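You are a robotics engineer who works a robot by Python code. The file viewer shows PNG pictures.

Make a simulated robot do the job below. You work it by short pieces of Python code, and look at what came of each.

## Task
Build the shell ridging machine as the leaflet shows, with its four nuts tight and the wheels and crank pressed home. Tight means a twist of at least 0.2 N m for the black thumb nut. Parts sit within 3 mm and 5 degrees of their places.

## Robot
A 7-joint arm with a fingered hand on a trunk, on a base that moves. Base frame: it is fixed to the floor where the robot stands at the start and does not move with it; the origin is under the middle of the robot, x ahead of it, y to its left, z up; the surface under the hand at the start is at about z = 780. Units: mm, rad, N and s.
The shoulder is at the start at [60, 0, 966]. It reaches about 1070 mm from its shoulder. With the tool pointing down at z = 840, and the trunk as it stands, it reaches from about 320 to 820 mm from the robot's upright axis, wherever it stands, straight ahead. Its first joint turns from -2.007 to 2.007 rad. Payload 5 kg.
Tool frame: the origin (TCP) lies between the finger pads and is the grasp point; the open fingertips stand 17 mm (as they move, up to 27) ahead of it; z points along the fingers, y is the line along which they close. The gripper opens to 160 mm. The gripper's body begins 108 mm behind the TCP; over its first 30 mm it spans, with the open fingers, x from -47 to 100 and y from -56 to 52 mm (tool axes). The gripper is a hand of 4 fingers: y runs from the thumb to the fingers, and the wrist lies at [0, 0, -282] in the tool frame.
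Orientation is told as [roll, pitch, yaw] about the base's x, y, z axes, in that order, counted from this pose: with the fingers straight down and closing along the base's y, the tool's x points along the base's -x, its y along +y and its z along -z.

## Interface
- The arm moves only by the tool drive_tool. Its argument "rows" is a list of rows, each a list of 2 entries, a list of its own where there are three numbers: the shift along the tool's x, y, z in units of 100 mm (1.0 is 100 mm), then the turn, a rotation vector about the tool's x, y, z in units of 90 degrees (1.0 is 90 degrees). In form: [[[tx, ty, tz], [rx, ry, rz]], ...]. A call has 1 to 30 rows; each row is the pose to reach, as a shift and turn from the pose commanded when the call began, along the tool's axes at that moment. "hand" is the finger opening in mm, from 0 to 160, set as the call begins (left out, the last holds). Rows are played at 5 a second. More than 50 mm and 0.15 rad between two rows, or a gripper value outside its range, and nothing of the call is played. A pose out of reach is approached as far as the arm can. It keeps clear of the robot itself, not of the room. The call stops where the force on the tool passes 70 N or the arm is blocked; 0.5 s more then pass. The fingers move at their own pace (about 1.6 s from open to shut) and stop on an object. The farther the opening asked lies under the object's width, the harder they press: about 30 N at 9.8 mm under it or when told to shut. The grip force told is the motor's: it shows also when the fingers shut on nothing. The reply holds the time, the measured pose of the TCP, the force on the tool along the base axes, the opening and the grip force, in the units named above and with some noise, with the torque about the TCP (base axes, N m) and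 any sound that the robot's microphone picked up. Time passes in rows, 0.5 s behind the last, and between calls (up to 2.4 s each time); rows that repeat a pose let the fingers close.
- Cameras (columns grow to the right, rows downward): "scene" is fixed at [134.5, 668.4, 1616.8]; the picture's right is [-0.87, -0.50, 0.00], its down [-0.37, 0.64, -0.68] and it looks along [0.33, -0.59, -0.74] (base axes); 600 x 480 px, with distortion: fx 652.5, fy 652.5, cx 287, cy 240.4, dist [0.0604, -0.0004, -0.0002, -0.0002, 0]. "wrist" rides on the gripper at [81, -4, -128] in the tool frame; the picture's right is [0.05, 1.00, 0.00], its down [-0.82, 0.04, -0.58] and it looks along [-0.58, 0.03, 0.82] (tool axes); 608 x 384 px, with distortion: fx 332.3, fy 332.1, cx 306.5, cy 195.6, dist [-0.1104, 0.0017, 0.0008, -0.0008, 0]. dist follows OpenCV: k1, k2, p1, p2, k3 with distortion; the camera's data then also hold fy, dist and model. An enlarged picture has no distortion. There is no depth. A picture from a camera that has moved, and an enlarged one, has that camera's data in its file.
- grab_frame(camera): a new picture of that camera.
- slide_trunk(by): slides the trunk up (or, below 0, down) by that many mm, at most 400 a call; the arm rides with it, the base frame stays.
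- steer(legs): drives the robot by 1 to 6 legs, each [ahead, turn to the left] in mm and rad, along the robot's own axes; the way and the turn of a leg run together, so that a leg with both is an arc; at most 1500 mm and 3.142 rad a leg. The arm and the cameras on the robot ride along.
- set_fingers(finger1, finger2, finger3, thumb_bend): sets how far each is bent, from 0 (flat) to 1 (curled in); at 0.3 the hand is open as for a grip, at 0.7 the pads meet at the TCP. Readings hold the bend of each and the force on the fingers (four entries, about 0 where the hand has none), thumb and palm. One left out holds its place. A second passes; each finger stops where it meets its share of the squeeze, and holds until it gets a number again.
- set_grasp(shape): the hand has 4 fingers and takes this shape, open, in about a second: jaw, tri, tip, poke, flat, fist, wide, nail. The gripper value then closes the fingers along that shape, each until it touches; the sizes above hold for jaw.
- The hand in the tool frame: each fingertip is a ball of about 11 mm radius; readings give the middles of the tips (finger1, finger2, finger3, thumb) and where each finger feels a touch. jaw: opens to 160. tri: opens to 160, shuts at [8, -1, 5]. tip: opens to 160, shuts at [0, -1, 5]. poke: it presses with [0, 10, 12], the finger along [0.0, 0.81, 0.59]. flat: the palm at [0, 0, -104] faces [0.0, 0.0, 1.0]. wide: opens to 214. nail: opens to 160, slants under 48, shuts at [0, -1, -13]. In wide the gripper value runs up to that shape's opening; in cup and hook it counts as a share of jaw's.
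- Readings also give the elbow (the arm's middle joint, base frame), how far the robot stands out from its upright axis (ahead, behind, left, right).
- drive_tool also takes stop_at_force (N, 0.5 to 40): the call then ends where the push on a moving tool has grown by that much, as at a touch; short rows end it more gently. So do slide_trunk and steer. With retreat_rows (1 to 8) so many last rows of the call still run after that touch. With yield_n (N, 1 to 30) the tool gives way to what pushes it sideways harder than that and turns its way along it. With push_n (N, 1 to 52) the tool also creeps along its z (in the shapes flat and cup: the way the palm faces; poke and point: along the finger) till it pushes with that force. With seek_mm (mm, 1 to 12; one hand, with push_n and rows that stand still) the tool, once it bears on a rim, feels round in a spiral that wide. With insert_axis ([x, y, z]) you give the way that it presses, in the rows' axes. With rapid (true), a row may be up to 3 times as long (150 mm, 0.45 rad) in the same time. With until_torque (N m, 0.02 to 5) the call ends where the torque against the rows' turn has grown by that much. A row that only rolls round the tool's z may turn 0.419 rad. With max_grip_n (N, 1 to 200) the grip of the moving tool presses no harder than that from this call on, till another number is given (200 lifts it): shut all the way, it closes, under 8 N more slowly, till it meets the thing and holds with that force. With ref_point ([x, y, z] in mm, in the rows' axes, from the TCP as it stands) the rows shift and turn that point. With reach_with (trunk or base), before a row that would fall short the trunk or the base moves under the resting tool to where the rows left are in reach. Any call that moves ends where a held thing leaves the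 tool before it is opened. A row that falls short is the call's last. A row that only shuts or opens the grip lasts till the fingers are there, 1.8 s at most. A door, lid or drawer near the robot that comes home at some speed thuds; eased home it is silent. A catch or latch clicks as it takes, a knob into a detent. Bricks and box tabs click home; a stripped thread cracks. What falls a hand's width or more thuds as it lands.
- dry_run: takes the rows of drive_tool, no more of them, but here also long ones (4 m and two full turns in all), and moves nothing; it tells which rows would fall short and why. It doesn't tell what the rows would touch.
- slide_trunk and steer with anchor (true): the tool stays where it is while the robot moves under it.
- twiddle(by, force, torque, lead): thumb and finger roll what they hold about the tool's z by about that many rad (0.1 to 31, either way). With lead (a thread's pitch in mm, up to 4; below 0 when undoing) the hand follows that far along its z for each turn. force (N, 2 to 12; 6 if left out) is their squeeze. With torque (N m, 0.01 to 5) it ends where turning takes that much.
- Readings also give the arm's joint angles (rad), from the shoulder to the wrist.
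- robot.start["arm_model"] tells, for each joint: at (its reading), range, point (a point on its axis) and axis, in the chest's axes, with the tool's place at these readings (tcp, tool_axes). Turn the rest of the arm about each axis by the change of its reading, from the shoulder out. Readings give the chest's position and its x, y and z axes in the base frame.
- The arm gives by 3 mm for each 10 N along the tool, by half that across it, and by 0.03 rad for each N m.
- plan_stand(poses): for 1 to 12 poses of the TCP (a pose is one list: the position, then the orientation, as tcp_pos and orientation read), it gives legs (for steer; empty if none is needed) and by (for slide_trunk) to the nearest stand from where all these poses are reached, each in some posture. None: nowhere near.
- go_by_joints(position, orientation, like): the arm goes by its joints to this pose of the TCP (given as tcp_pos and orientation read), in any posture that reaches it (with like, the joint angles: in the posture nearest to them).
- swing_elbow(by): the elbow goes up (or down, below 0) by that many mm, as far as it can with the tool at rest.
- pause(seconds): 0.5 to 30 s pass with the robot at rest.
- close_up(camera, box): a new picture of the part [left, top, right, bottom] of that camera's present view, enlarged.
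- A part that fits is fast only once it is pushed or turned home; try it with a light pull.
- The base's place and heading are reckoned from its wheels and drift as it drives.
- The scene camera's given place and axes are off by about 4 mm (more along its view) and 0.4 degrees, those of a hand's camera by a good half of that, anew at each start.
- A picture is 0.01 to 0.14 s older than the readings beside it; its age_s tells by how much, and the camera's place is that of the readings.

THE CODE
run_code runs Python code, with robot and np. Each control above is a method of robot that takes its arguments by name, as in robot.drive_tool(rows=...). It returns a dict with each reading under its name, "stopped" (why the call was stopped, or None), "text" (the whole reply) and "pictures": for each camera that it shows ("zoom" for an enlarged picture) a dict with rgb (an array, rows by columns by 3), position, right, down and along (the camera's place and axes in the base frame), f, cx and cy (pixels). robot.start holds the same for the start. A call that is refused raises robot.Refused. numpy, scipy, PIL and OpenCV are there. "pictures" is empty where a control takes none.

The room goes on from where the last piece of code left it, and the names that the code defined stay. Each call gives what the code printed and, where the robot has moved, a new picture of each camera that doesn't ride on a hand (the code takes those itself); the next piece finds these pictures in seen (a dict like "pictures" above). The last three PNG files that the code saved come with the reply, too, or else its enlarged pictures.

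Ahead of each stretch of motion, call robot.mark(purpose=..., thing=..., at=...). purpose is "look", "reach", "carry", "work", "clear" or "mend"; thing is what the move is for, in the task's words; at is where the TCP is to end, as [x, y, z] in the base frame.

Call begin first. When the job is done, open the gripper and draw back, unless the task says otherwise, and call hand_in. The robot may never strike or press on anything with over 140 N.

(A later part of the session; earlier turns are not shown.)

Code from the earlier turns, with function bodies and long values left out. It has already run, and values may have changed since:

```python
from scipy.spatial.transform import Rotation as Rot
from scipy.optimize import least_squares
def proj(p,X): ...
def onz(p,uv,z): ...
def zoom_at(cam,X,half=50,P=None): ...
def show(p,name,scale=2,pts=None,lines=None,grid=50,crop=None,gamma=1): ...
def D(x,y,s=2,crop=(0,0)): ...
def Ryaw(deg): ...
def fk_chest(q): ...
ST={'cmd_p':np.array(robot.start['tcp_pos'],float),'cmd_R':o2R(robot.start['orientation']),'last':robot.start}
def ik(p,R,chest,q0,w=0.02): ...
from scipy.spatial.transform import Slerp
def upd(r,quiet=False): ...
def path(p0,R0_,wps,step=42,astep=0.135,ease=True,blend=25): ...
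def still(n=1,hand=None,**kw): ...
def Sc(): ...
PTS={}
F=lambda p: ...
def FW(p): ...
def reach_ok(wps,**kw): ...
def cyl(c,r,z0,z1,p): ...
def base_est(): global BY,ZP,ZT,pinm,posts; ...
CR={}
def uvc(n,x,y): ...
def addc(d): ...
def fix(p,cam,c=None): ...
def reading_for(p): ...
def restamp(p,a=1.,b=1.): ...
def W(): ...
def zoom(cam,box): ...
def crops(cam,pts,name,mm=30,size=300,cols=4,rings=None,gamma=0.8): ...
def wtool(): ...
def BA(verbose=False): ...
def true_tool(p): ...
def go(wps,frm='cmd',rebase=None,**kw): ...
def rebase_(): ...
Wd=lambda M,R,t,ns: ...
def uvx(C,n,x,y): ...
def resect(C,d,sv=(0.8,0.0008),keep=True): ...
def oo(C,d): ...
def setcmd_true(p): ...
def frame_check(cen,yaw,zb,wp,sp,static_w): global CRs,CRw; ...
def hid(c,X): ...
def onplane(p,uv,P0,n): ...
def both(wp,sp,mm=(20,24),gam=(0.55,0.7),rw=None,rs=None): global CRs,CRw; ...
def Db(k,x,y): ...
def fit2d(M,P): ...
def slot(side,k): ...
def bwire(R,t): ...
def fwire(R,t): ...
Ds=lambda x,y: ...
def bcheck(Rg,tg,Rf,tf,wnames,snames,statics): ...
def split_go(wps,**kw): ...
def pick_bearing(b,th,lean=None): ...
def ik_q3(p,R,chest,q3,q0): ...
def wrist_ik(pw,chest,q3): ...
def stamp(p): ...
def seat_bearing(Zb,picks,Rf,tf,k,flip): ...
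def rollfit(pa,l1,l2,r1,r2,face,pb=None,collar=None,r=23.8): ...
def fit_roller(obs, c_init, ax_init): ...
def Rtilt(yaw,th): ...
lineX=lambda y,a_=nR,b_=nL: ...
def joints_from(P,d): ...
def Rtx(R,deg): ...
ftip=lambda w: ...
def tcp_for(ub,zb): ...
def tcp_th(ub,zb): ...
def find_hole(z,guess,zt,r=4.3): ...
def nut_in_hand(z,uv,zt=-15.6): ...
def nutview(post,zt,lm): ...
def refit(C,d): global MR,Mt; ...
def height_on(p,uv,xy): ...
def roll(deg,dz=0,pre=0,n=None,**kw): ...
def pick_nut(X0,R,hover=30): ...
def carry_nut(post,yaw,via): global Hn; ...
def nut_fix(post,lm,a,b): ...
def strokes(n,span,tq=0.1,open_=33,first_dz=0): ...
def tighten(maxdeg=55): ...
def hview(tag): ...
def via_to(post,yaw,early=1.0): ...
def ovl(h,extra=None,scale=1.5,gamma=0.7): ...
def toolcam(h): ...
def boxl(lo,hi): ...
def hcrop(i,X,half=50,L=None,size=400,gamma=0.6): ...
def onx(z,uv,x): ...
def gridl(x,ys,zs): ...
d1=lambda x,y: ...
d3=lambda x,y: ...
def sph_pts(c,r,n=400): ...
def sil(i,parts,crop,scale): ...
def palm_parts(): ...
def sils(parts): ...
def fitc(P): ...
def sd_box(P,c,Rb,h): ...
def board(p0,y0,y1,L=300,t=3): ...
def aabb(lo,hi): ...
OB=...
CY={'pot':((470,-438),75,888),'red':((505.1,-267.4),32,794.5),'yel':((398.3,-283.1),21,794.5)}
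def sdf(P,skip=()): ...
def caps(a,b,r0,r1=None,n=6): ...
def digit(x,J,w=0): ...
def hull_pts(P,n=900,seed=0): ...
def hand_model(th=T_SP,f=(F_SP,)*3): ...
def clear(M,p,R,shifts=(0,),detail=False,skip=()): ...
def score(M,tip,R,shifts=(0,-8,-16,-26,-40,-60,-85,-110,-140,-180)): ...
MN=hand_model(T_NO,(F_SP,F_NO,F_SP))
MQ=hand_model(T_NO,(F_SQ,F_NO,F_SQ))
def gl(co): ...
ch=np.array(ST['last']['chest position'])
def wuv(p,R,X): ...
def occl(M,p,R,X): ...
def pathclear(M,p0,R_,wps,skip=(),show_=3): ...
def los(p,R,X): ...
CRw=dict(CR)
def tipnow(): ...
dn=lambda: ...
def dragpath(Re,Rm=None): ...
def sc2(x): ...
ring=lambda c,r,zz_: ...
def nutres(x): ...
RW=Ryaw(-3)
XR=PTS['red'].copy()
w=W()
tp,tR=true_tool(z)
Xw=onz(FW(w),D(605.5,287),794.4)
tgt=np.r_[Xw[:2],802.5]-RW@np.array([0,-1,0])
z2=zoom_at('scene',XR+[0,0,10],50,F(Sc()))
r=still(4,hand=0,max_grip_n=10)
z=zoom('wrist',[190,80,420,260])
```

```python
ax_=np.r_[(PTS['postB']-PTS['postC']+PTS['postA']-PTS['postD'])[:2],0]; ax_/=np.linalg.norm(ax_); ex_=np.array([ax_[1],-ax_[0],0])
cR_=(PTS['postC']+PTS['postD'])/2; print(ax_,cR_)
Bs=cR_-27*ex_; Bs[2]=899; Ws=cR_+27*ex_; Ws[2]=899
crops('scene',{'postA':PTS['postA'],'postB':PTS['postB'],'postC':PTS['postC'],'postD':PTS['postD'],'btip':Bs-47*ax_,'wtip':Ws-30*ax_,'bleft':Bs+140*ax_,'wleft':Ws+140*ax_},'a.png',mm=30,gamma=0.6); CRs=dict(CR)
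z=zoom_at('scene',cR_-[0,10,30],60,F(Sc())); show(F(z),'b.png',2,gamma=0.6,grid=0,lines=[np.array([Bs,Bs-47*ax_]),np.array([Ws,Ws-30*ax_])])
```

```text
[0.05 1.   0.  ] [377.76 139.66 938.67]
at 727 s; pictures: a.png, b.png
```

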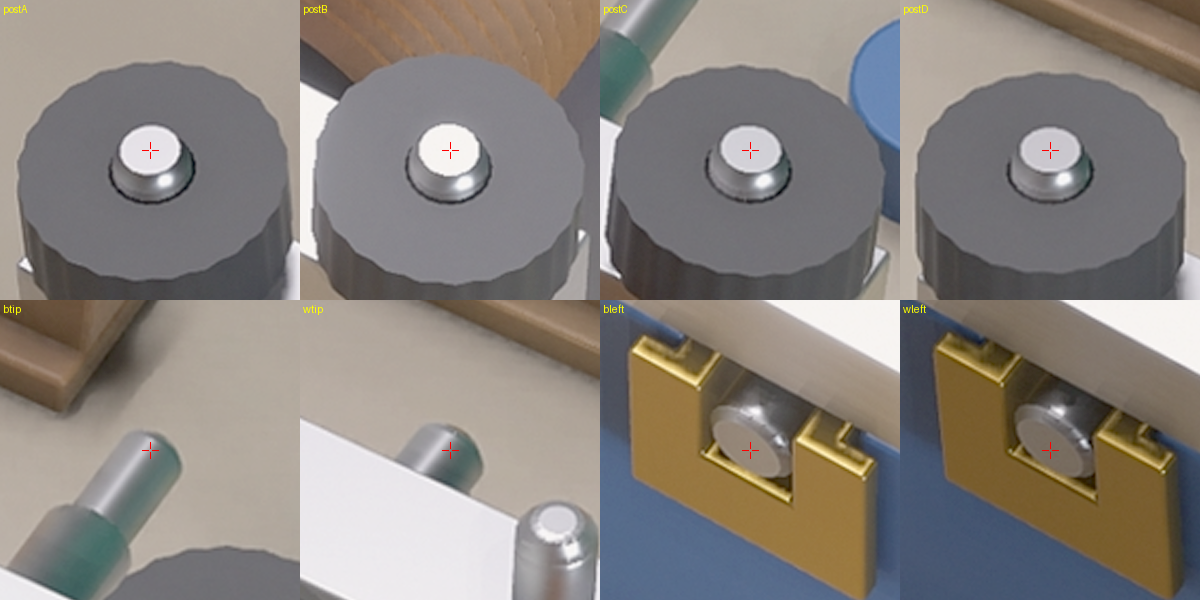

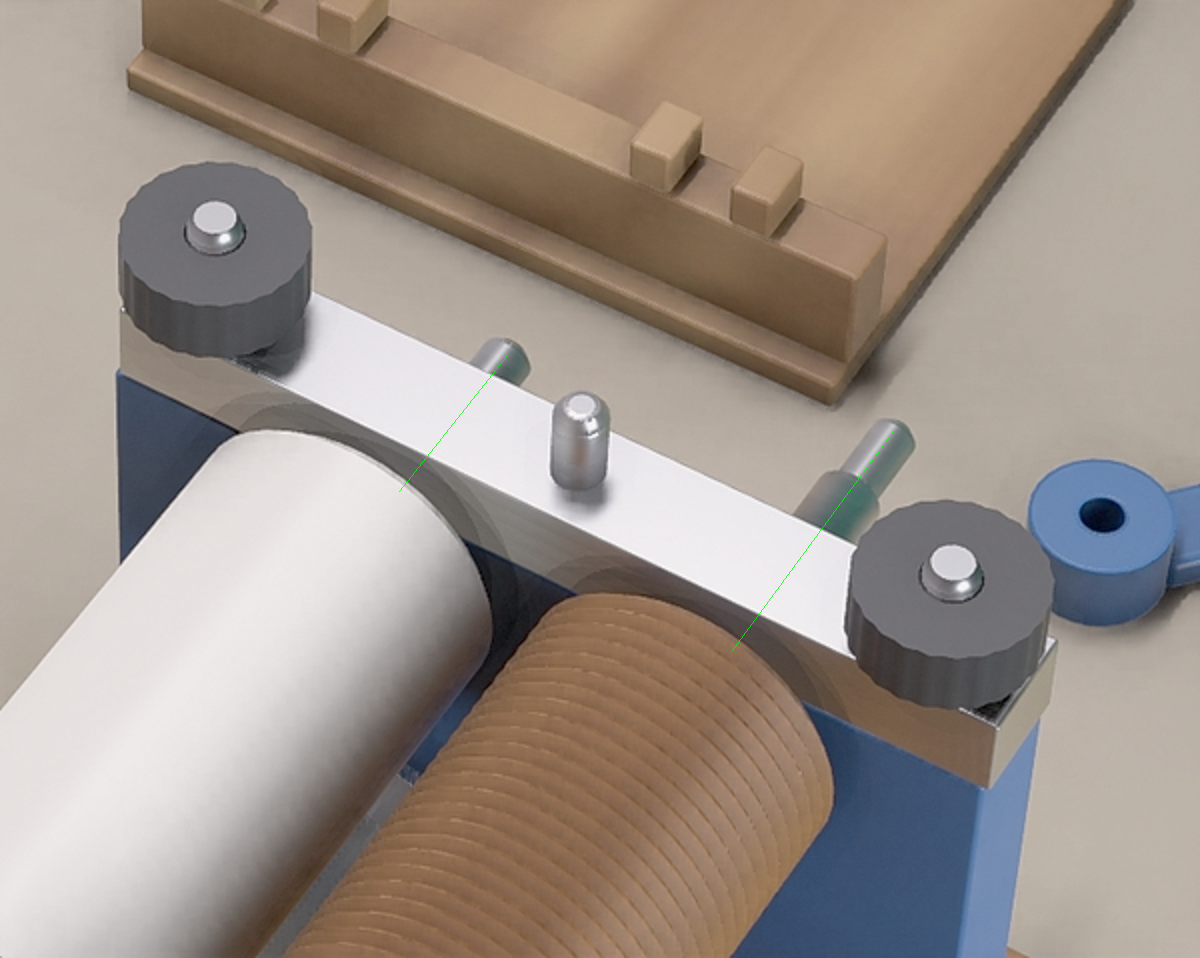

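```python
RH=np.c_[-ex_,[0,0,1.],ax_]; print(np.linalg.det(RH))
T_J=[(-39,-110),(-68,-60),(-56,-18),(-43,4.5)]; F_J=[(39,-107),(66,-57),(55,-17),(40,5.5)]
disc=lambda r,z0,z1:np.array([[r*np.cos(a),r*np.sin(a)-1.3,zz_,0.5] for a in np.linspace(0,6.28,24) for zz_ in (z0,z1)])
MJ=hand_model(T_J,(F_J,)*3); MJ['wheel']=disc(31.75,4.7,18.2)
OB['mach']=(cR_+64*ax_-[0,0,82],np.c_[ex_,ax_,[0,0,1]],np.array([72,76,82.])); OB['plate']=(cR_+64*ax_-[0,0,144.3],np.c_[ex_,ax_,[0,0,1]],np.array([100,104,13.4]))
OB['cradle']=aabb((378,-165,775),(545,0,821))
HW=np.array([-0.7,-1.3,18.2])      # centre of the wheel's inner face in the hand
def at_face(S,d,off=(0,0,0),R=None,H=None):
    R=RH if R is None else R; H=HW if H is None else H
    return S-d*ax_+np.asarray(off,float)-R@H
LK=at_face(Bs,72,32*ex_+[0,0,28])
pm=ST['cmd_p'].copy(); SLr=Slerp([0,1],Rot.from_matrix([RW,RH]))
wps=[(pm+[0,0,20],RW,7),(np.array([490,-240,865.]),SLr(0.1).as_matrix(),30),(np.array([430,-90,935.]),SLr(0.6).as_matrix(),30),(LK+[6,-25,10],RH,30),(LK,RH,20)]
pathclear(MJ,pm+[0,0,20],RW,wps[1:],show_=6)
print(reach_ok(wps)); q=np.array(ST['last']['joint angles'])
for p,R in path(pm,RW,wps,60,0.2,False): q,e=ik(p,R,ch,q)
print(np.round(q,2),e,fk_chest(q)[2][3]+ch)
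for d in (52,30,16): print(d,clear(MJ,at_face(Bs,d),RH,detail=True)[:4])
print(wuv(LK,RH,Bs-47*ax_),wuv(LK,RH,PTS['postC']),wuv(LK,RH,PTS['postB']))
```

```text
1.0000000000000002
   (20.9, 'red', [499.0, -257.0, 836.0])
   (22.5, 'cradle', [378.0, 49.0, 928.0])
   (29.8, 'pot', [494.0, -247.0, 853.0])
True
[ 1.07  0.82  0.7   1.98  0.38  1.71 -3.  ] 0.00019863350506830376 [  96.66 -252.07 1219.04]
52 [(('crankh', 'palm'), (15.0, [0, 0, 0])), (('cradle', 'thumb'), (20.9, [0, 0, 0])), (('crankh', 'thumb'), (22.3, [0, 0, 0])), (('cradle', 'palm'), (29.6, [0, 0, 0]))]
30 [(('crankh', 'palm'), (11.9, [0, 0, 0])), (('mach', 'wheel'), (17.5, [0, 0, 0])), (('mach', 'f1'), (19.7, [0, 0, 0])), (('mach', 'f2'), (19.7, [0, 0, 0]))]
16 [(('mach', 'wheel'), (3.5, [0, 0, 0])), (('mach', 'f1'), (5.8, [0, 0, 0])), (('mach', 'f2'), (5.8, [0, 0, 0])), (('mach', 'f3'), (5.8, [0, 0, 0]))]
[253.  80. 168.] [329.  10. 190.] [321.  -3. 295.]
at 727 s; pictures: scene
```

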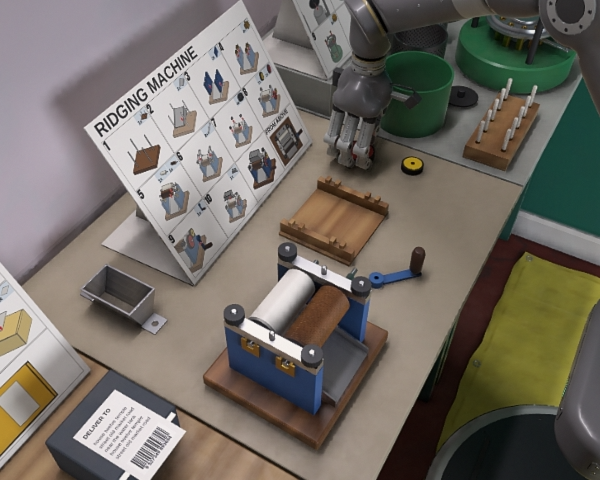

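```python
CAPS={'wstub':(Ws-10*ax_,Ws-27*ax_,4.0),'wcollar':(Ws-8*ax_,Ws-9*ax_,8.0)}
_sdf0=sdf
def sdf(P,skip=()):
    o=_sdf0(P,skip)
    for k,(a,b,r_) in CAPS.items():
        if k in skip: continue
        d=b-a; t=np.clip((P-a)@d/(d@d),0,1); o[k]=np.linalg.norm(P-a-t[:,None]*d,axis=1)-r_
    return o
def RHt(th):
    y=ex_*np.cos(np.radians(th))+np.array([0,0,1.])*np.sin(np.radians(th)); return np.c_[np.cross(y,ax_),y,ax_]
F_J2=[(39,-107),(62,-56),(43,-17),(26,5.5)]
MJ=hand_model(T_J,(F_J2,F_J,F_J2)); MJ['wheel']=disc(31.75,4.7,18.2); CY.pop('red',None)
for th in (15,20,25,30,70,75,-75):
    R=RHt(th); print(th,[(k,v[0]) for k,v in clear(MJ,at_face(Bs,16,R=R),R,[-d*ax_ for d in (0,5,10,20,35)],detail=True,skip=('mach',))[:4]])
RH=RHt(22); LK=at_face(Bs,72,RH@np.array([-30,0,0])+[0,0,22])
for off in ([0,0,0],):
    print(wuv(LK,RH,Bs-47*ax_),wuv(LK,RH,PTS['postC']),wuv(LK,RH,PTS['postD']),wuv(LK,RH,PTS['pinR']))
for d in (52,65,80,100):
    p=at_face(Bs,d); print(d,[ (n,wuv(p,RH,X).tolist(),occl({**MJ,'f1':np.vstack([MJ['f1'],np.c_[MJ['wheel'][:,:3]*[0.6,0.6,1],np.full(48,13)]])},p,RH,X)) for n,X in (('tip',Bs-47*ax_),('C',PTS['postC']),('D',PTS['postD']),('pin',PTS['pinR']),('wtip',Ws-30*ax_))])
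```

```text
15 [(('wstub', 'f2'), 3.0), (('wcollar', 'f2'), 7.9), (('wstub', 'f3'), 10.7), (('wcollar', 'wheel'), 15.2)]
20 [(('wstub', 'f2'), 6.4), (('wstub', 'f3'), 7.4), (('wcollar', 'f2'), 10.1), (('crankh', 'palm'), 13.4)]
25 [(('wstub', 'f3'), 4.2), (('wstub', 'f2'), 9.8), (('wcollar', 'f3'), 11.0), (('crankh', 'palm'), 12.3)]
30 [(('wstub', 'f3'), 1.4), (('wcollar', 'f3'), 8.8), (('crankh', 'palm'), 11.6), (('wstub', 'f2'), 13.3)]
70 [(('wstub', 'f3'), 8.3), (('crankh', 'palm'), 9.1), (('wcollar', 'f3'), 11.4), (('crankh', 'thumb'), 11.8)]
75 [(('crankh', 'palm'), 9.0), (('wstub', 'f3'), 11.5), (('crankh', 'thumb'), 13.8), (('wcollar', 'f3'), 14.0)]
-75 [(('crankh', 'palm'), 3.9), (('crankh', 'f3'), 8.0), (('wstub', 'f1'), 10.3), (('cradle', 'f2'), 10.7)]
[290. 122. 182.] [272.  16. 192.] [431.  96. 220.] [353.  63. 208.]
52 [('tip', [304.0, 156.0, 171.0], np.float64(-4.4)), ('C', [284.0, 39.0, 182.0], np.float64(25.1)), ('D', [449.0, 121.0, 210.0], np.float64(-1.9)), ('pin', [369.0, 88.0, 197.0], np.float64(0.1)), ('wtip', [386.0, 176.0, 199.0], np.float64(-9.0))]
65 [('tip', [304.0, 144.0, 182.0], np.float64(-9.2)), ('C', [285.0, 35.0, 192.0], np.float64(26.6)), ('D', [442.0, 114.0, 221.0], np.float64(-1.4)), ('pin', [366.0, 82.0, 208.0], np.float64(2.8)), ('wtip', [382.0, 165.0, 209.0], np.float64(-4.3))]
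80 [('tip', [304.0, 133.0, 194.0], np.float64(-11.2)), ('C', [286.0, 31.0, 204.0], np.float64(28.1)), ('D', [435.0, 106.0, 233.0], np.float64(0.3)), ('pin', [362.0, 75.0, 220.0], np.float64(5.6)), ('wtip', [377.0, 154.0, 222.0], np.float64(1.3))]
100 [('tip', [304.0, 120.0, 211.0], np.float64(-10.8)), ('C', [288.0, 27.0, 221.0], np.float64(29.8)), ('D', [427.0, 97.0, 249.0], np.float64(3.1)), ('pin', [358.0, 68.0, 237.0], np.float64(8.9)), ('wtip', [373.0, 141.0, 238.0], np.float64(-1.9))]
at 727 s; pictures: none, as the robot has not moved
```

```python
RH=RHt(20.5); PRE=at_face(Bs,56)
SLr=Slerp([0,1],Rot.from_matrix([RW,RH]))
wps=[(np.array([490,-240,868.]),SLr(0.1).as_matrix(),30),(np.array([420,-90,945.]),SLr(0.6).as_matrix(),32),(PRE+[8,-32,22],RH,30),(PRE,RH,14)]
pathclear(MJ,pm+[0,0,20],RW,wps,show_=5)
robot.mark(purpose='carry',thing='red wheel',at=list(map(float,at_face(Bs,16))))
r=go([(pm+[0,0,20],RW,7)],ease=False); print(r['fingertips'])
z=zoom('wrist',[190,80,420,260]); tp,tR=true_tool(z); show(z,'a.png',1.6,gamma=0.6,grid=0)
```

```text
(17.4, 'crankh', [348.0, 67.0, 900.0])
   (20.7, 'pot', [500.0, -258.0, 834.0])
   (25.2, 'cradle', [351.0, 56.0, 908.0])
t=727.8 p=[505.7, -265.5, 819.3] o=[ 0.06  0.17 -3.32] F=[0.6, 0.0, -0.8] T=[0.0, -0.01, 0.01] w=50.1 gf=10.3 ff=[2.6, 2.7, 2.7, 0.1, 8.9, 0.0] q=[0.447, 0.668, 0.021, 1.41, -0.363, 1.255, -2.286]
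  touch: [[23.9, 18.9, 6.3], [1.3, 30.9, 6.3], [-24.0, 20.7, 6.5], [-0.5, -31.9, 4.7]] | joints allow a turn about the tool's z of: [6.283, -0.873]
[[29.9, 24.9, 5.4], [-0.3, 40.3, 5.5], [-29.6, 26.8, 5.5], [-0.3, -43.0, 4.5]]
at 728 s; pictures: scene, a.png
```

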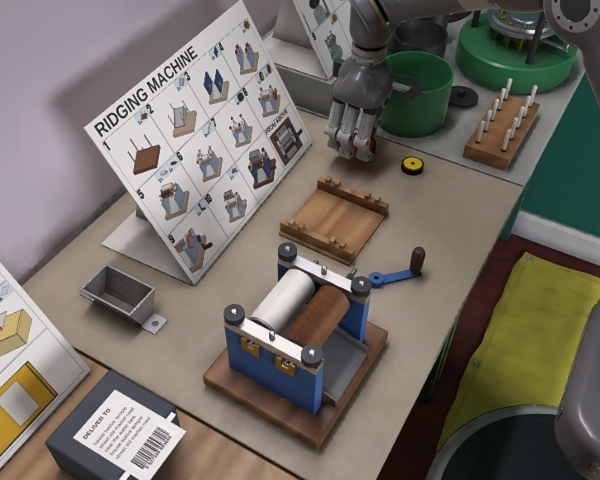

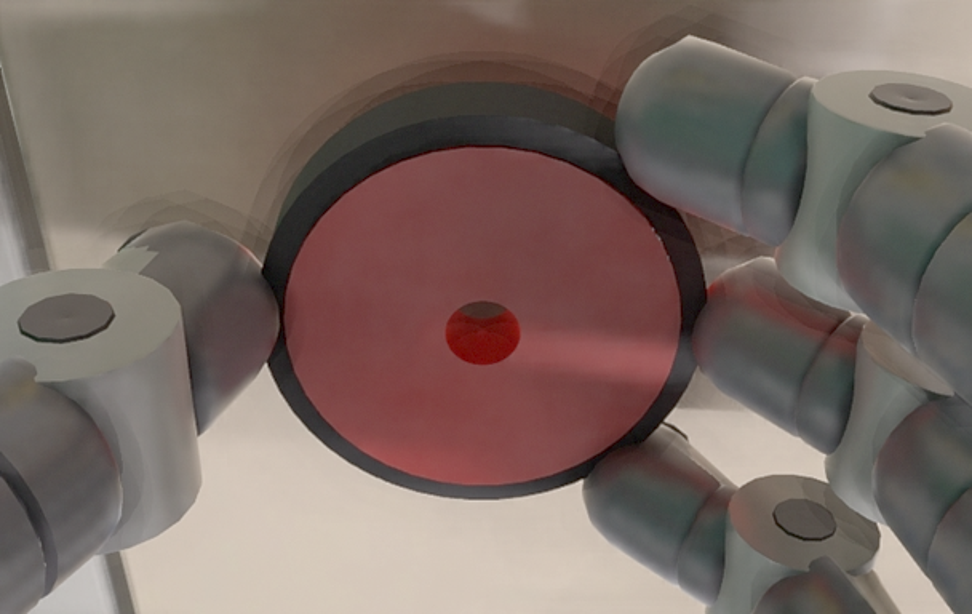

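```python
r=split_go(wps,hold=3); print(r['fingertips'],r['elbow'])
w=W(); show(FW(w),'a.png',2,gamma=0.6,pts=[PTS['postC'],PTS['postD'],PTS['pinR'],Bs-47*ax_,PTS['postA'],PTS['postB']])
z=zoom_at('scene',Bs-50*ax_,50,F(Sc())); show(F(z),'b.png',2,gamma=0.6,grid=0,lines=[np.array([Bs,Bs-56*ax_])])
```

```text
t=732.2 p=[347.5, 67.8, 898.4] o=[89.55 69.73 -3.21] F=[-0.8, 0.5, -1.2] T=[-0.03, -0.02, -0.02] w=49.7 gf=9.8 ff=[2.8, 2.7, 3.3, 0.0, 8.9, 0.0] q=[0.531, 0.689, 0.051, 2.079, 0.426, 2.1, -2.29]
  mean force: [-0.26, 0.17, -0.4] | touch: [[23.5, 19.1, 5.5], [1.2, 31.3, 5.9], [-23.5, 20.4, 5.0], [-1.0, -32.1, 6.0]] | joints allow a turn about the tool's z of: [5.934, -2.443]
[[29.9, 24.9, 5.4], [-0.3, 40.3, 5.5], [-29.6, 26.8, 5.5], [-0.3, -43.0, 4.5]] [169.7, -137.8, 1248.9]
at 732 s; pictures: scene, a.png, b.png
```

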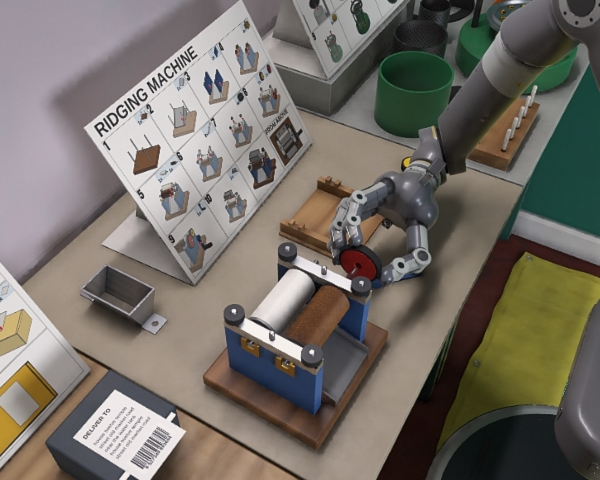

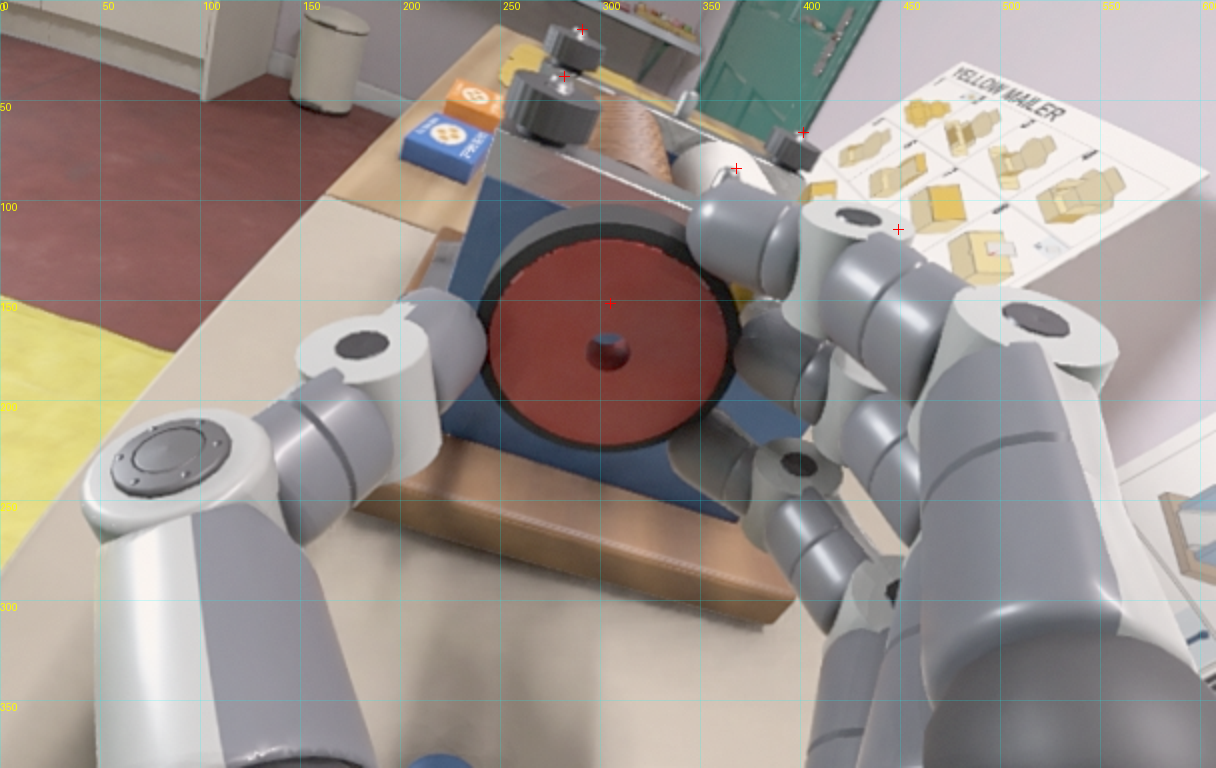

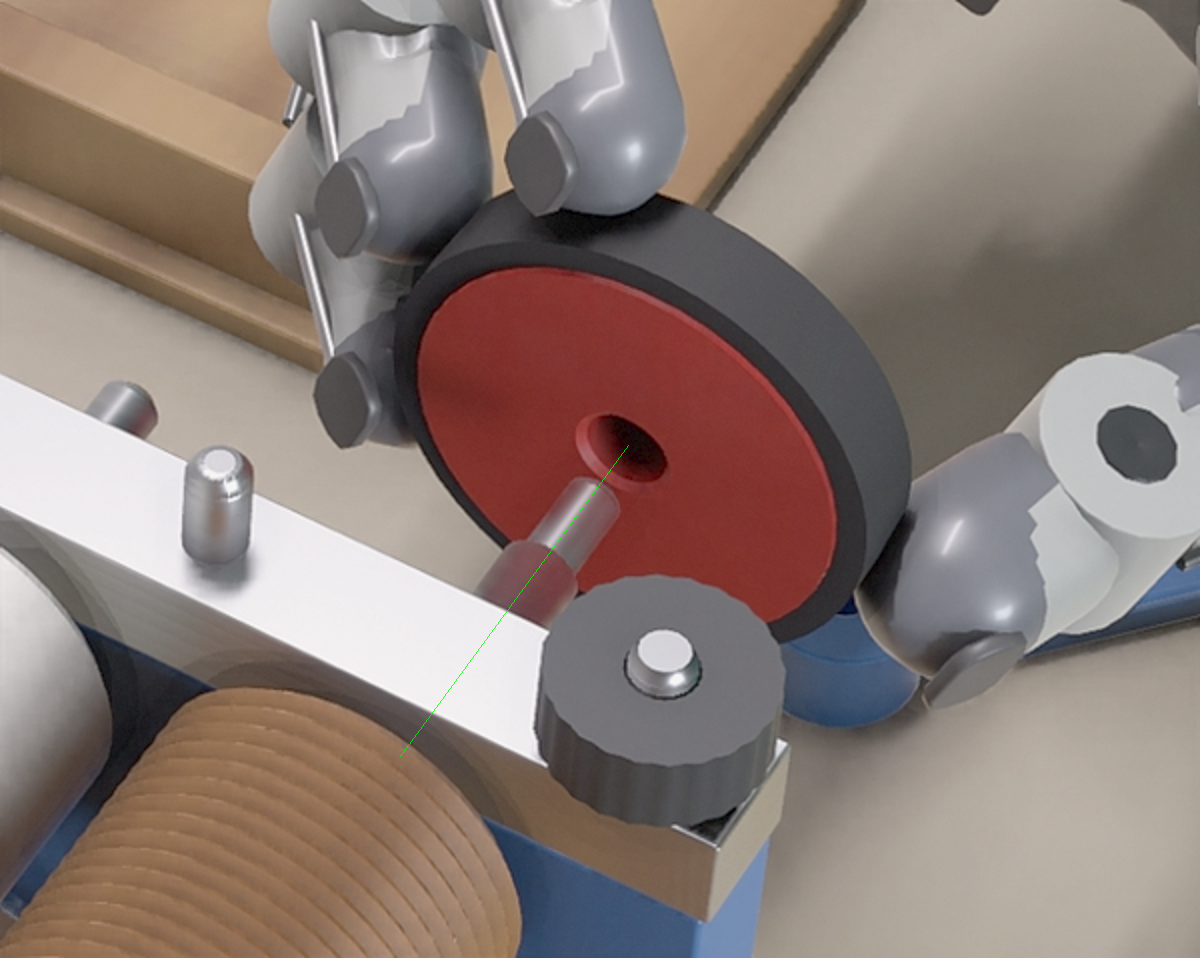

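```python
zs_=z; tp,tR=true_tool(w); Ho=tp+tR@np.array([-0.7,-1.3,4.7]); Hi=tp+tR@HW
cir=lambda c,r_:np.array([c+r_*(np.cos(a)*ex_+np.sin(a)*np.array([0,0,1.])) for a in np.linspace(0,2*np.pi,40)])
both({'postC':PTS['postC'],'postB':PTS['postB'],'postA':PTS['postA'],'hole':Ho},{'hole':Hi,'tip':Bs-47*ax_},mm=(20,24),gam=(0.5,0.5))
```

```text
at 732 s; pictures: c.png
```

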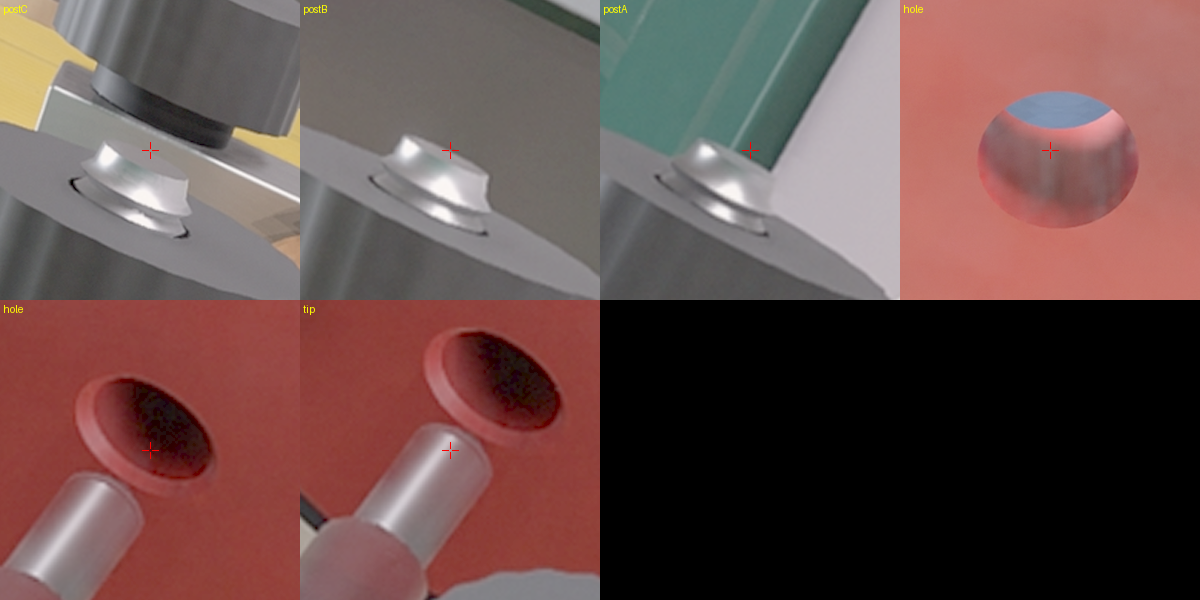

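```python
resect(CRw,{'postC':(145,160),'postB':(444,154),'postA':(735,156)},keep=False)
def wheel_fix(S,a,b,th=13.4):
    zw,zs=FW(CRw['hole'][0]),F(CRs['hole'][0]); ua,ub=uvx(CRw,'hole',*a),uvx(CRs,'hole',*b)
    def f(X): return np.r_[(proj(zw,X-th*ax_)[0]-ua)*np.linalg.norm(X-zw['position'])/zw['f'],(proj(zs,X)[0]-ub)*np.linalg.norm(X-zs['position'])/zs['f']]
    s=least_squares(f,S-50*ax_); X=s.x; tp,tR=true_tool(CRw['hole'][0])
    print('inner face: ex %.2f z %.2f d %.2f'%((X-S)@ex_,X[2]-S[2],-(X-S)@ax_),'res',np.round(s.fun,2),'in hand',tR.T@(X-tp),'tilt',np.degrees(Rot.from_matrix(tR@RH.T).as_rotvec())); return X,tp,tR
X,tp,tR=wheel_fix(Bs,(1058,160),(146,436))
# shaft axis as the scene camera sees it
for q in ((452,452),(368,570)): 
    Y=onz(F(CRs['tip'][0]),uvx(CRs,'tip',*q),899); print((Y-Bs)@ex_,-(Y-Bs)@ax_)
```

```text
view [ 0.39 -0.11 -0.93] [ 0.02 -0.03  0.  ] res [-0.09 -0.22 -0.1   0.25  0.21 -0.04]
inner face: ex 0.57 z -1.27 d 55.64 res [-0.05 -0.   -0.04 -0.03] in hand [-1.36 -0.78 18.  ] tilt [-0.16  0.15 -0.03]
-0.23470060430398854 46.90036379466531
-0.40900857200349794 32.548546966323656
at 732 s; pictures: none, as the robot has not moved
```

```python
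ST['cmd_p'],ST['cmd_R']=tp.copy(),tR.copy(); HW=tR.T@(X-tp)
Bs=Bs-0.25*ex_
r=go([(at_face(Bs,48),RH,4),(at_face(Bs,36),RH,5)],ease=False,stop_at_force=3.5)
def wheel_view(S,H):
    w=W(); tp,tR=true_tool(w)
    both({'postC':PTS['postC'],'postB':PTS['postB'],'postA':PTS['postA'],'hole':tp+tR@(H-[0,0,13.4])},{'hole':tp+tR@H,'postC':PTS['postC'],'postD':PTS['postD']},mm=(20,24),gam=(0.5,0.5))
    X=tp+tR@H; print('face by encoders: ex %.2f z %.2f d %.2f'%((X-S)@ex_,X[2]-S[2],-(X-S)@ax_))
wheel_view(Bs,HW)
```

```text
t=733.7 p=[349.2, 87.6, 900.5] o=[90.47 69.21 -2.41] F=[0.8, 0.0, -1.1] T=[0.01, -0.01, 0.02] w=49.7 gf=10.6 ff=[2.7, 2.6, 3.2, 0.0, 8.7, 0.0] q=[0.499, 0.681, 0.059, 2.103, 0.478, 2.07, -2.288]
  touch: [[24.0, 19.2, 7.0], [1.2, 30.3, 5.7], [-23.4, 20.8, 5.8], [-0.8, -31.4, 6.4]] | joints allow a turn about the tool's z of: [5.934, -2.443]
face by encoders: ex 1.05 z -0.11 d 35.30
at 734 s; pictures: scene, c.png
```

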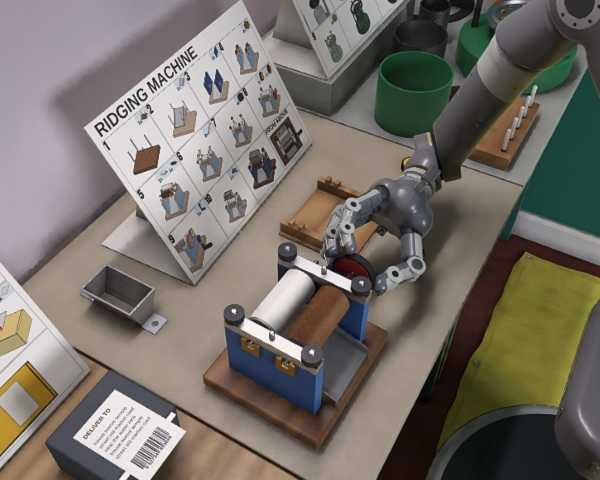

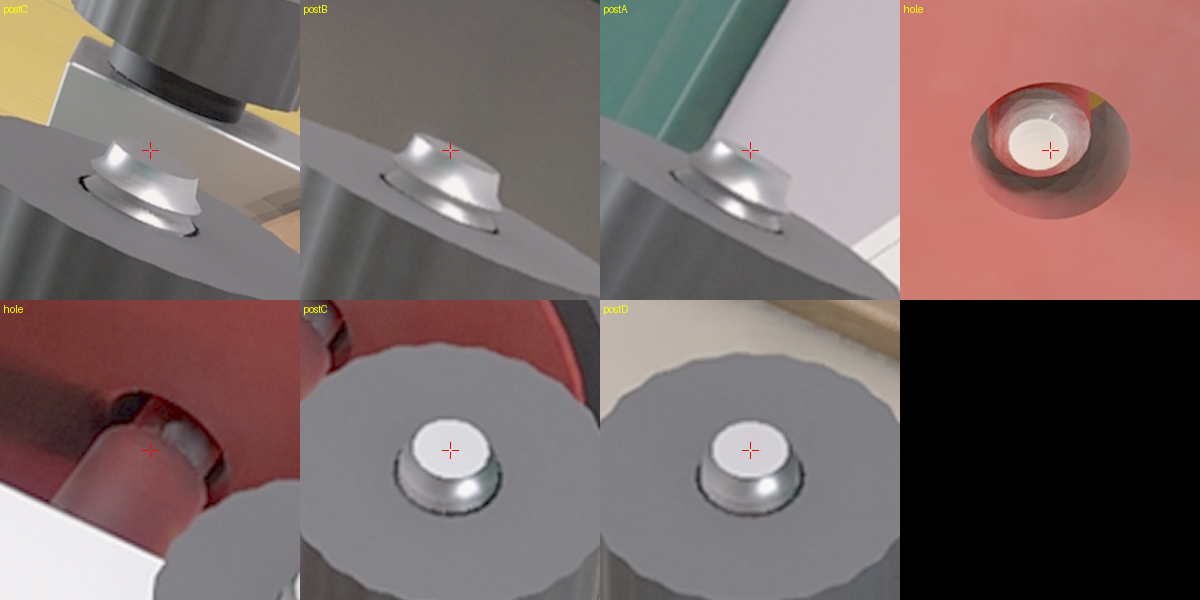

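```python
off=-0.7*RH[:,1]
r=go([(at_face(Bs,33,off),RH,3),(at_face(Bs,14,off),RH,3)],ease=False,stop_at_force=4); print(r['text'].split('\n')[-1])
wheel_view(Bs,HW)
```

```text
t=735.6 p=[349.1, 108.4, 899.6] o=[90.3  69.27 -2.46] F=[0.7, -2.4, -0.6] T=[0.0, 0.01, -0.1] w=49.6 gf=10.1 ff=[3.2, 3.1, 3.5, 0.0, 8.9, 0.0] q=[0.463, 0.67, 0.065, 2.131, 0.534, 2.035, -2.281]
  touch: [[24.4, 18.8, 5.9], [1.5, 31.0, 6.5], [-24.1, 21.3, 5.3], [-0.9, -31.3, 6.0]] | joints allow a turn about the tool's z of: [5.934, -2.443] | heard: snap
heard: snap
face by encoders: ex -0.30 z -0.71 d 14.84
at 736 s; pictures: scene, c.png
```

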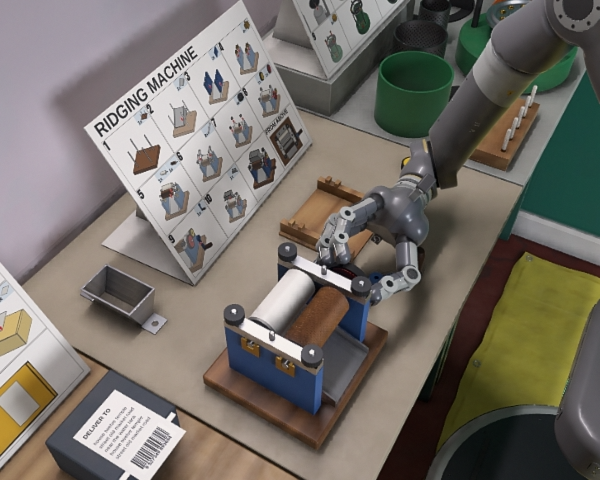

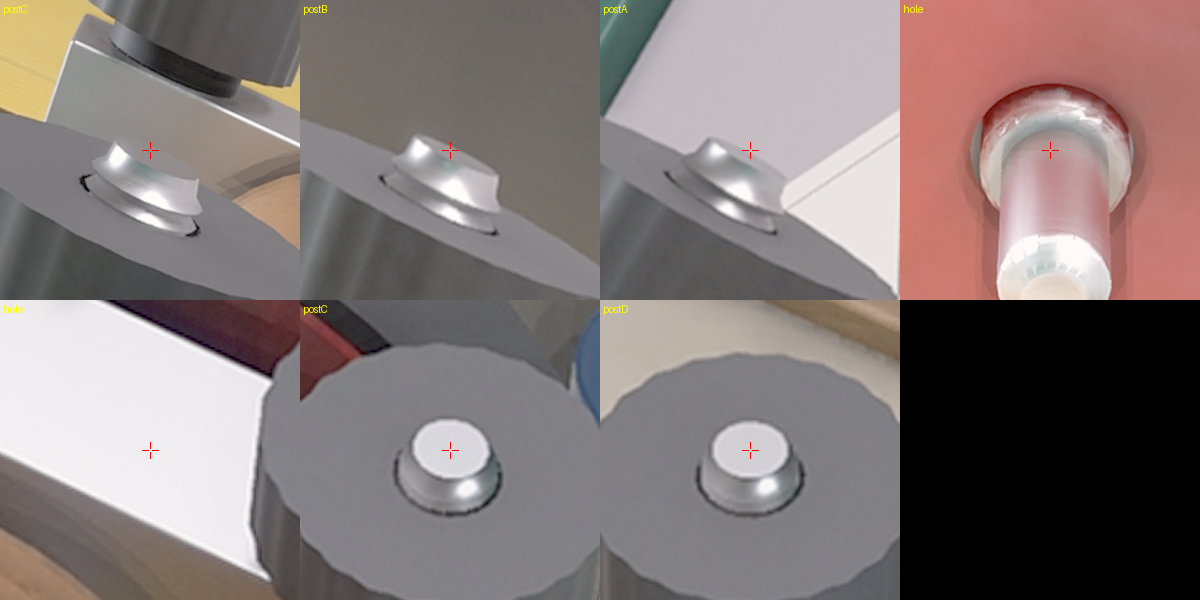

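```python
robot.mark(purpose='work',thing='red wheel',at=list(map(float,ST['cmd_p'])))
pc=ST['cmd_p'].copy()
r=go([(pc-3.5*ax_,RH,1.2)],ease=False,hold=2)
wheel_view(Bs,HW)
```

```text
t=736.7 p=[349.5, 105.6, 900.5] o=[90.41 69.27 -2.52] F=[1.2, 1.4, -1.9] T=[-0.01, 0.0, -0.04] w=49.6 gf=10.1 ff=[2.6, 2.9, 4.0, 0.0, 8.4, 0.1] q=[0.466, 0.67, 0.065, 2.129, 0.529, 2.037, -2.281]
  mean force: [1.24, 0.91, -1.66] | touch: [[23.6, 18.9, 6.3], [1.9, 30.9, 5.7], [-23.7, 20.6, 6.3], [-1.4, -31.5, 6.1]] | joints allow a turn about the tool's z of: [5.934, -2.443]
face by encoders: ex 0.52 z -0.48 d 17.10
at 737 s; pictures: scene, c.png
```

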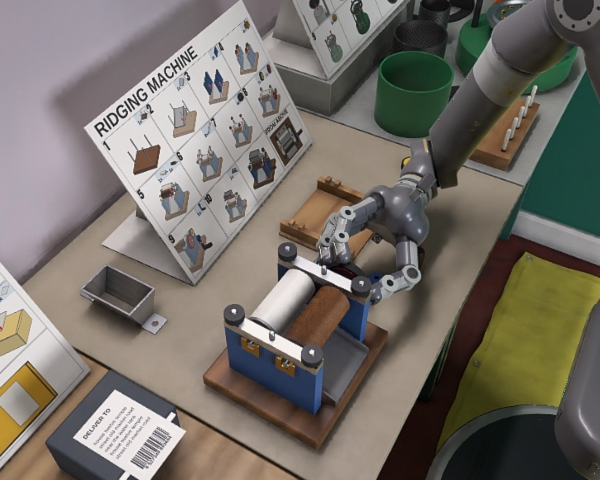

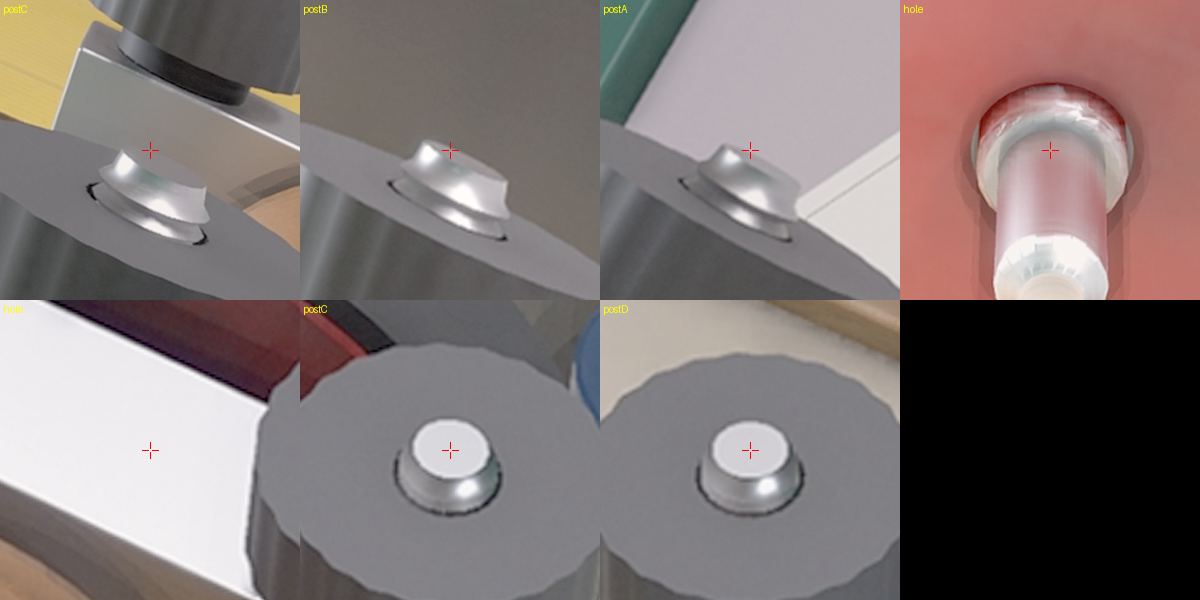

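```python
r=go([(pc-5.2*ax_,RH,1.0)],ease=False,hold=2)
wheel_view(Bs,HW)
```

```text
t=737.6 p=[349.6, 105.3, 900.6] o=[90.41 69.27 -2.52] F=[0.1, 1.8, -1.6] T=[-0.05, 0.01, 0.0] w=49.6 gf=9.7 ff=[2.8, 2.8, 3.7, 0.0, 8.6, 0.0] q=[0.469, 0.67, 0.065, 2.128, 0.524, 2.04, -2.279]
  mean force: [0.43, 2.01, -1.62] | touch: [[23.8, 18.7, 6.8], [1.2, 31.1, 6.6], [-23.8, 19.7, 6.4], [-1.2, -31.8, 5.7]] | joints allow a turn about the tool's z of: [5.934, -2.443]
face by encoders: ex 0.37 z -0.08 d 17.90
at 738 s; pictures: scene, c.png
```

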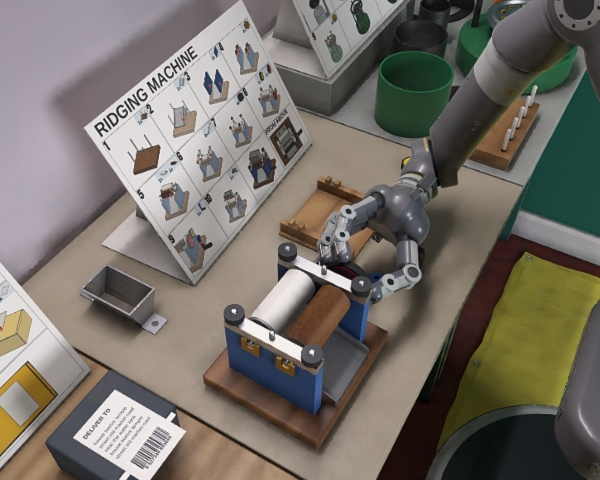

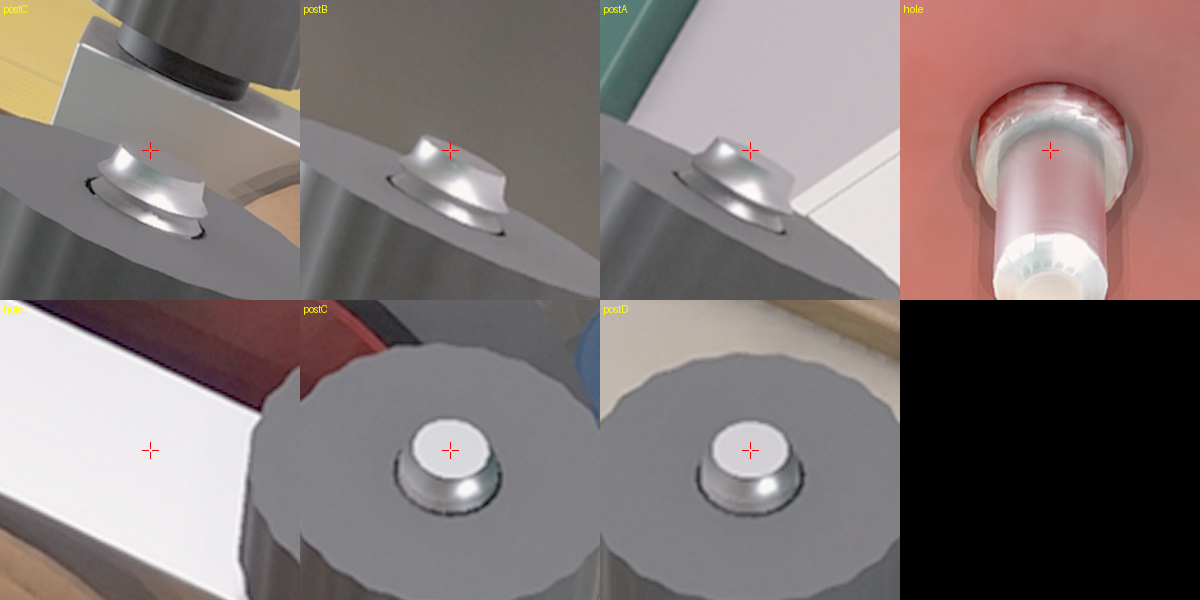

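```python
RH2=RHt(16.5); RY=Ryaw(-60); XY=PTS['yel'].copy()
pe=at_face(Bs,15.5,off,R=RH2)
robot.mark(purpose='clear',thing='red wheel',at=list(map(float,pe-40*ax_+[0,0,30])))
r=go([(pe,RH2,3)],ease=False)
r=still(2,hand=66); print(r['fingertips'])
SLr=Slerp([0,1],Rot.from_matrix([RH2,RY]))
hov=np.r_[XY[:2],813.]-RY@np.array([0.4,-1.5,0])
CY['yel']=((398.3,-283.1),21,794.5)
w1=[(pe-24*ax_,RH2,12),(pe-55*ax_+[5,0,25],RH2,30),(np.array([385,-120,935.]),SLr(0.6).as_matrix()),(hov+[0,15,75],RY)]
pathclear(MJ,pe-24*ax_,RH2,w1[1:],show_=5)
print(clear(MN,np.r_[hov[:2],779],RY,skip=('table','yel'),detail=True)[:3],clear(MQ,np.r_[hov[:2],789],RY,skip=('table','yel'),detail=True)[:2])
r=go(w1[:1],ease=False)
robot.mark(purpose='reach',thing='yellow wheel',at=[float(hov[0]),float(hov[1]),779.])
r=split_go(w1[1:],hand=120)
r=upd(robot.set_grasp(shape='nail'))
r=split_go([(hov+[0,4,35],RY,10),(hov,RY,10)],hand=47.5,hold=3); print(r['fingertips'])
w=W(); show(FW(w),'a.png',2,gamma=0.6,pts=[XY])
```

```text
t=738.5 p=[349.0, 107.0, 899.6] o=[89.84 73.28 -2.86] F=[0.0, -0.5, -0.2] T=[-0.03, 0.0, 0.0] w=49.6 gf=10.0 ff=[3.1, 2.8, 3.6, 0.0, 9.1, 0.0] q=[0.45, 0.67, 0.051, 2.129, 0.532, 2.044, -2.215]
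  touch: [[24.0, 18.0, 5.5], [-0.4, 31.6, 5.5], [-24.2, 21.0, 6.4], [-0.9, -32.1, 5.6]] | joints allow a turn about the tool's z of: [5.934, -2.618]
t=739.8 p=[349.0, 108.7, 899.7] o=[89.84 73.28 -2.86] F=[0.9, -0.2, 0.0] T=[-0.01, 0.03, -0.01] w=66.4 gf=0.2 ff=[0.0, 0.0, 0.2, 0.1, 0.0, 0.0] q=[0.45, 0.67, 0.051, 2.129, 0.532, 2.044, -2.217]
  mean force: [-0.24, -0.44, -0.13] | joints allow a turn about the tool's z of: [5.934, -2.618]
[[30.0, 43.2, 6.1], [-0.3, 42.7, 6.2], [-30.3, 42.7, 7.2], [-0.9, -47.2, 3.4]]
   (35.6, 'wstub', [350.0, 61.0, 919.0])
   (46.2, 'cradle', [352.0, 46.0, 926.0])
   (57.5, 'crankh', [356.0, 25.0, 927.0])
   (67.3, 'rack', [400.0, -268.0, 888.0])
[(('cradle', 'f1'), (19.3, [0, 0, 0])), (('rack', 'thumb'), (29.5, [0, 0, 0])), (('pot', 'block'), (36.5, [0, 0, 0]))] [(('rack', 'thumb'), (29.5, [0, 0, 0])), (('cradle', 'f1'), (33.2, [0, 0, 0]))]
t=740.9 p=[347.2, 83.3, 899.0] o=[89.84 73.28 -2.86] F=[0.2, -0.2, -0.6] T=[0.01, -0.01, 0.01] w=66.3 gf=0.0 ff=[0.0, 0.0, 0.0, 0.0, 0.0, 0.0] q=[0.501, 0.681, 0.052, 2.103, 0.469, 2.075, -2.222]
  joints allow a turn about the tool's z of: [5.934, -2.618]
t=744.4 p=[400.2, -266.9, 887.6] o=[  0.29   0.06 -59.93] F=[-0.4, 0.1, -0.1] T=[-0.04, 0.01, -0.03] w=118.3 gf=0.1 ff=[0.0, 0.0, 0.0, 0.1, 0.0, 0.0] q=[0.25, 0.384, -0.337, 1.705, -0.204, 1.264, -1.51]
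  joints allow a turn about the tool's z of: [6.109, -1.571]
t=745.3 p=[400.0, -266.9, 887.5] o=[  0.29  -0.06 -59.93] F=[0.4, -0.9, -0.5] T=[0.01, 0.01, 0.06] w=160.2 gf=0.2 ff=[0.1, 0.0, 0.1, 0.1, 0.0, 0.0] q=[0.25, 0.382, -0.337, 1.707, -0.204, 1.264, -1.508]
t=748.2 p=[401.1, -283.6, 812.8] o=[  0.29  -0.06 -59.93] F=[0.1, -0.3, -0.1] T=[0.02, -0.02, 0.01] w=47.9 gf=0.0 ff=[0.0, 0.0, 0.0, 0.1, 0.1, 0.0] q=[0.298, 0.492, -0.312, 1.756, -0.099, 1.077, -1.506]
  mean force: [-0.06, -0.16, 0.23] | joints allow a turn about the tool's z of: [6.109, -2.094]
[[29.9, 122.6, -12.0], [-0.1, 33.3, -12.5], [-30.0, 123.7, -14.4], [-0.5, -36.6, -12.8]]
at 748 s; pictures: scene, a.png
```

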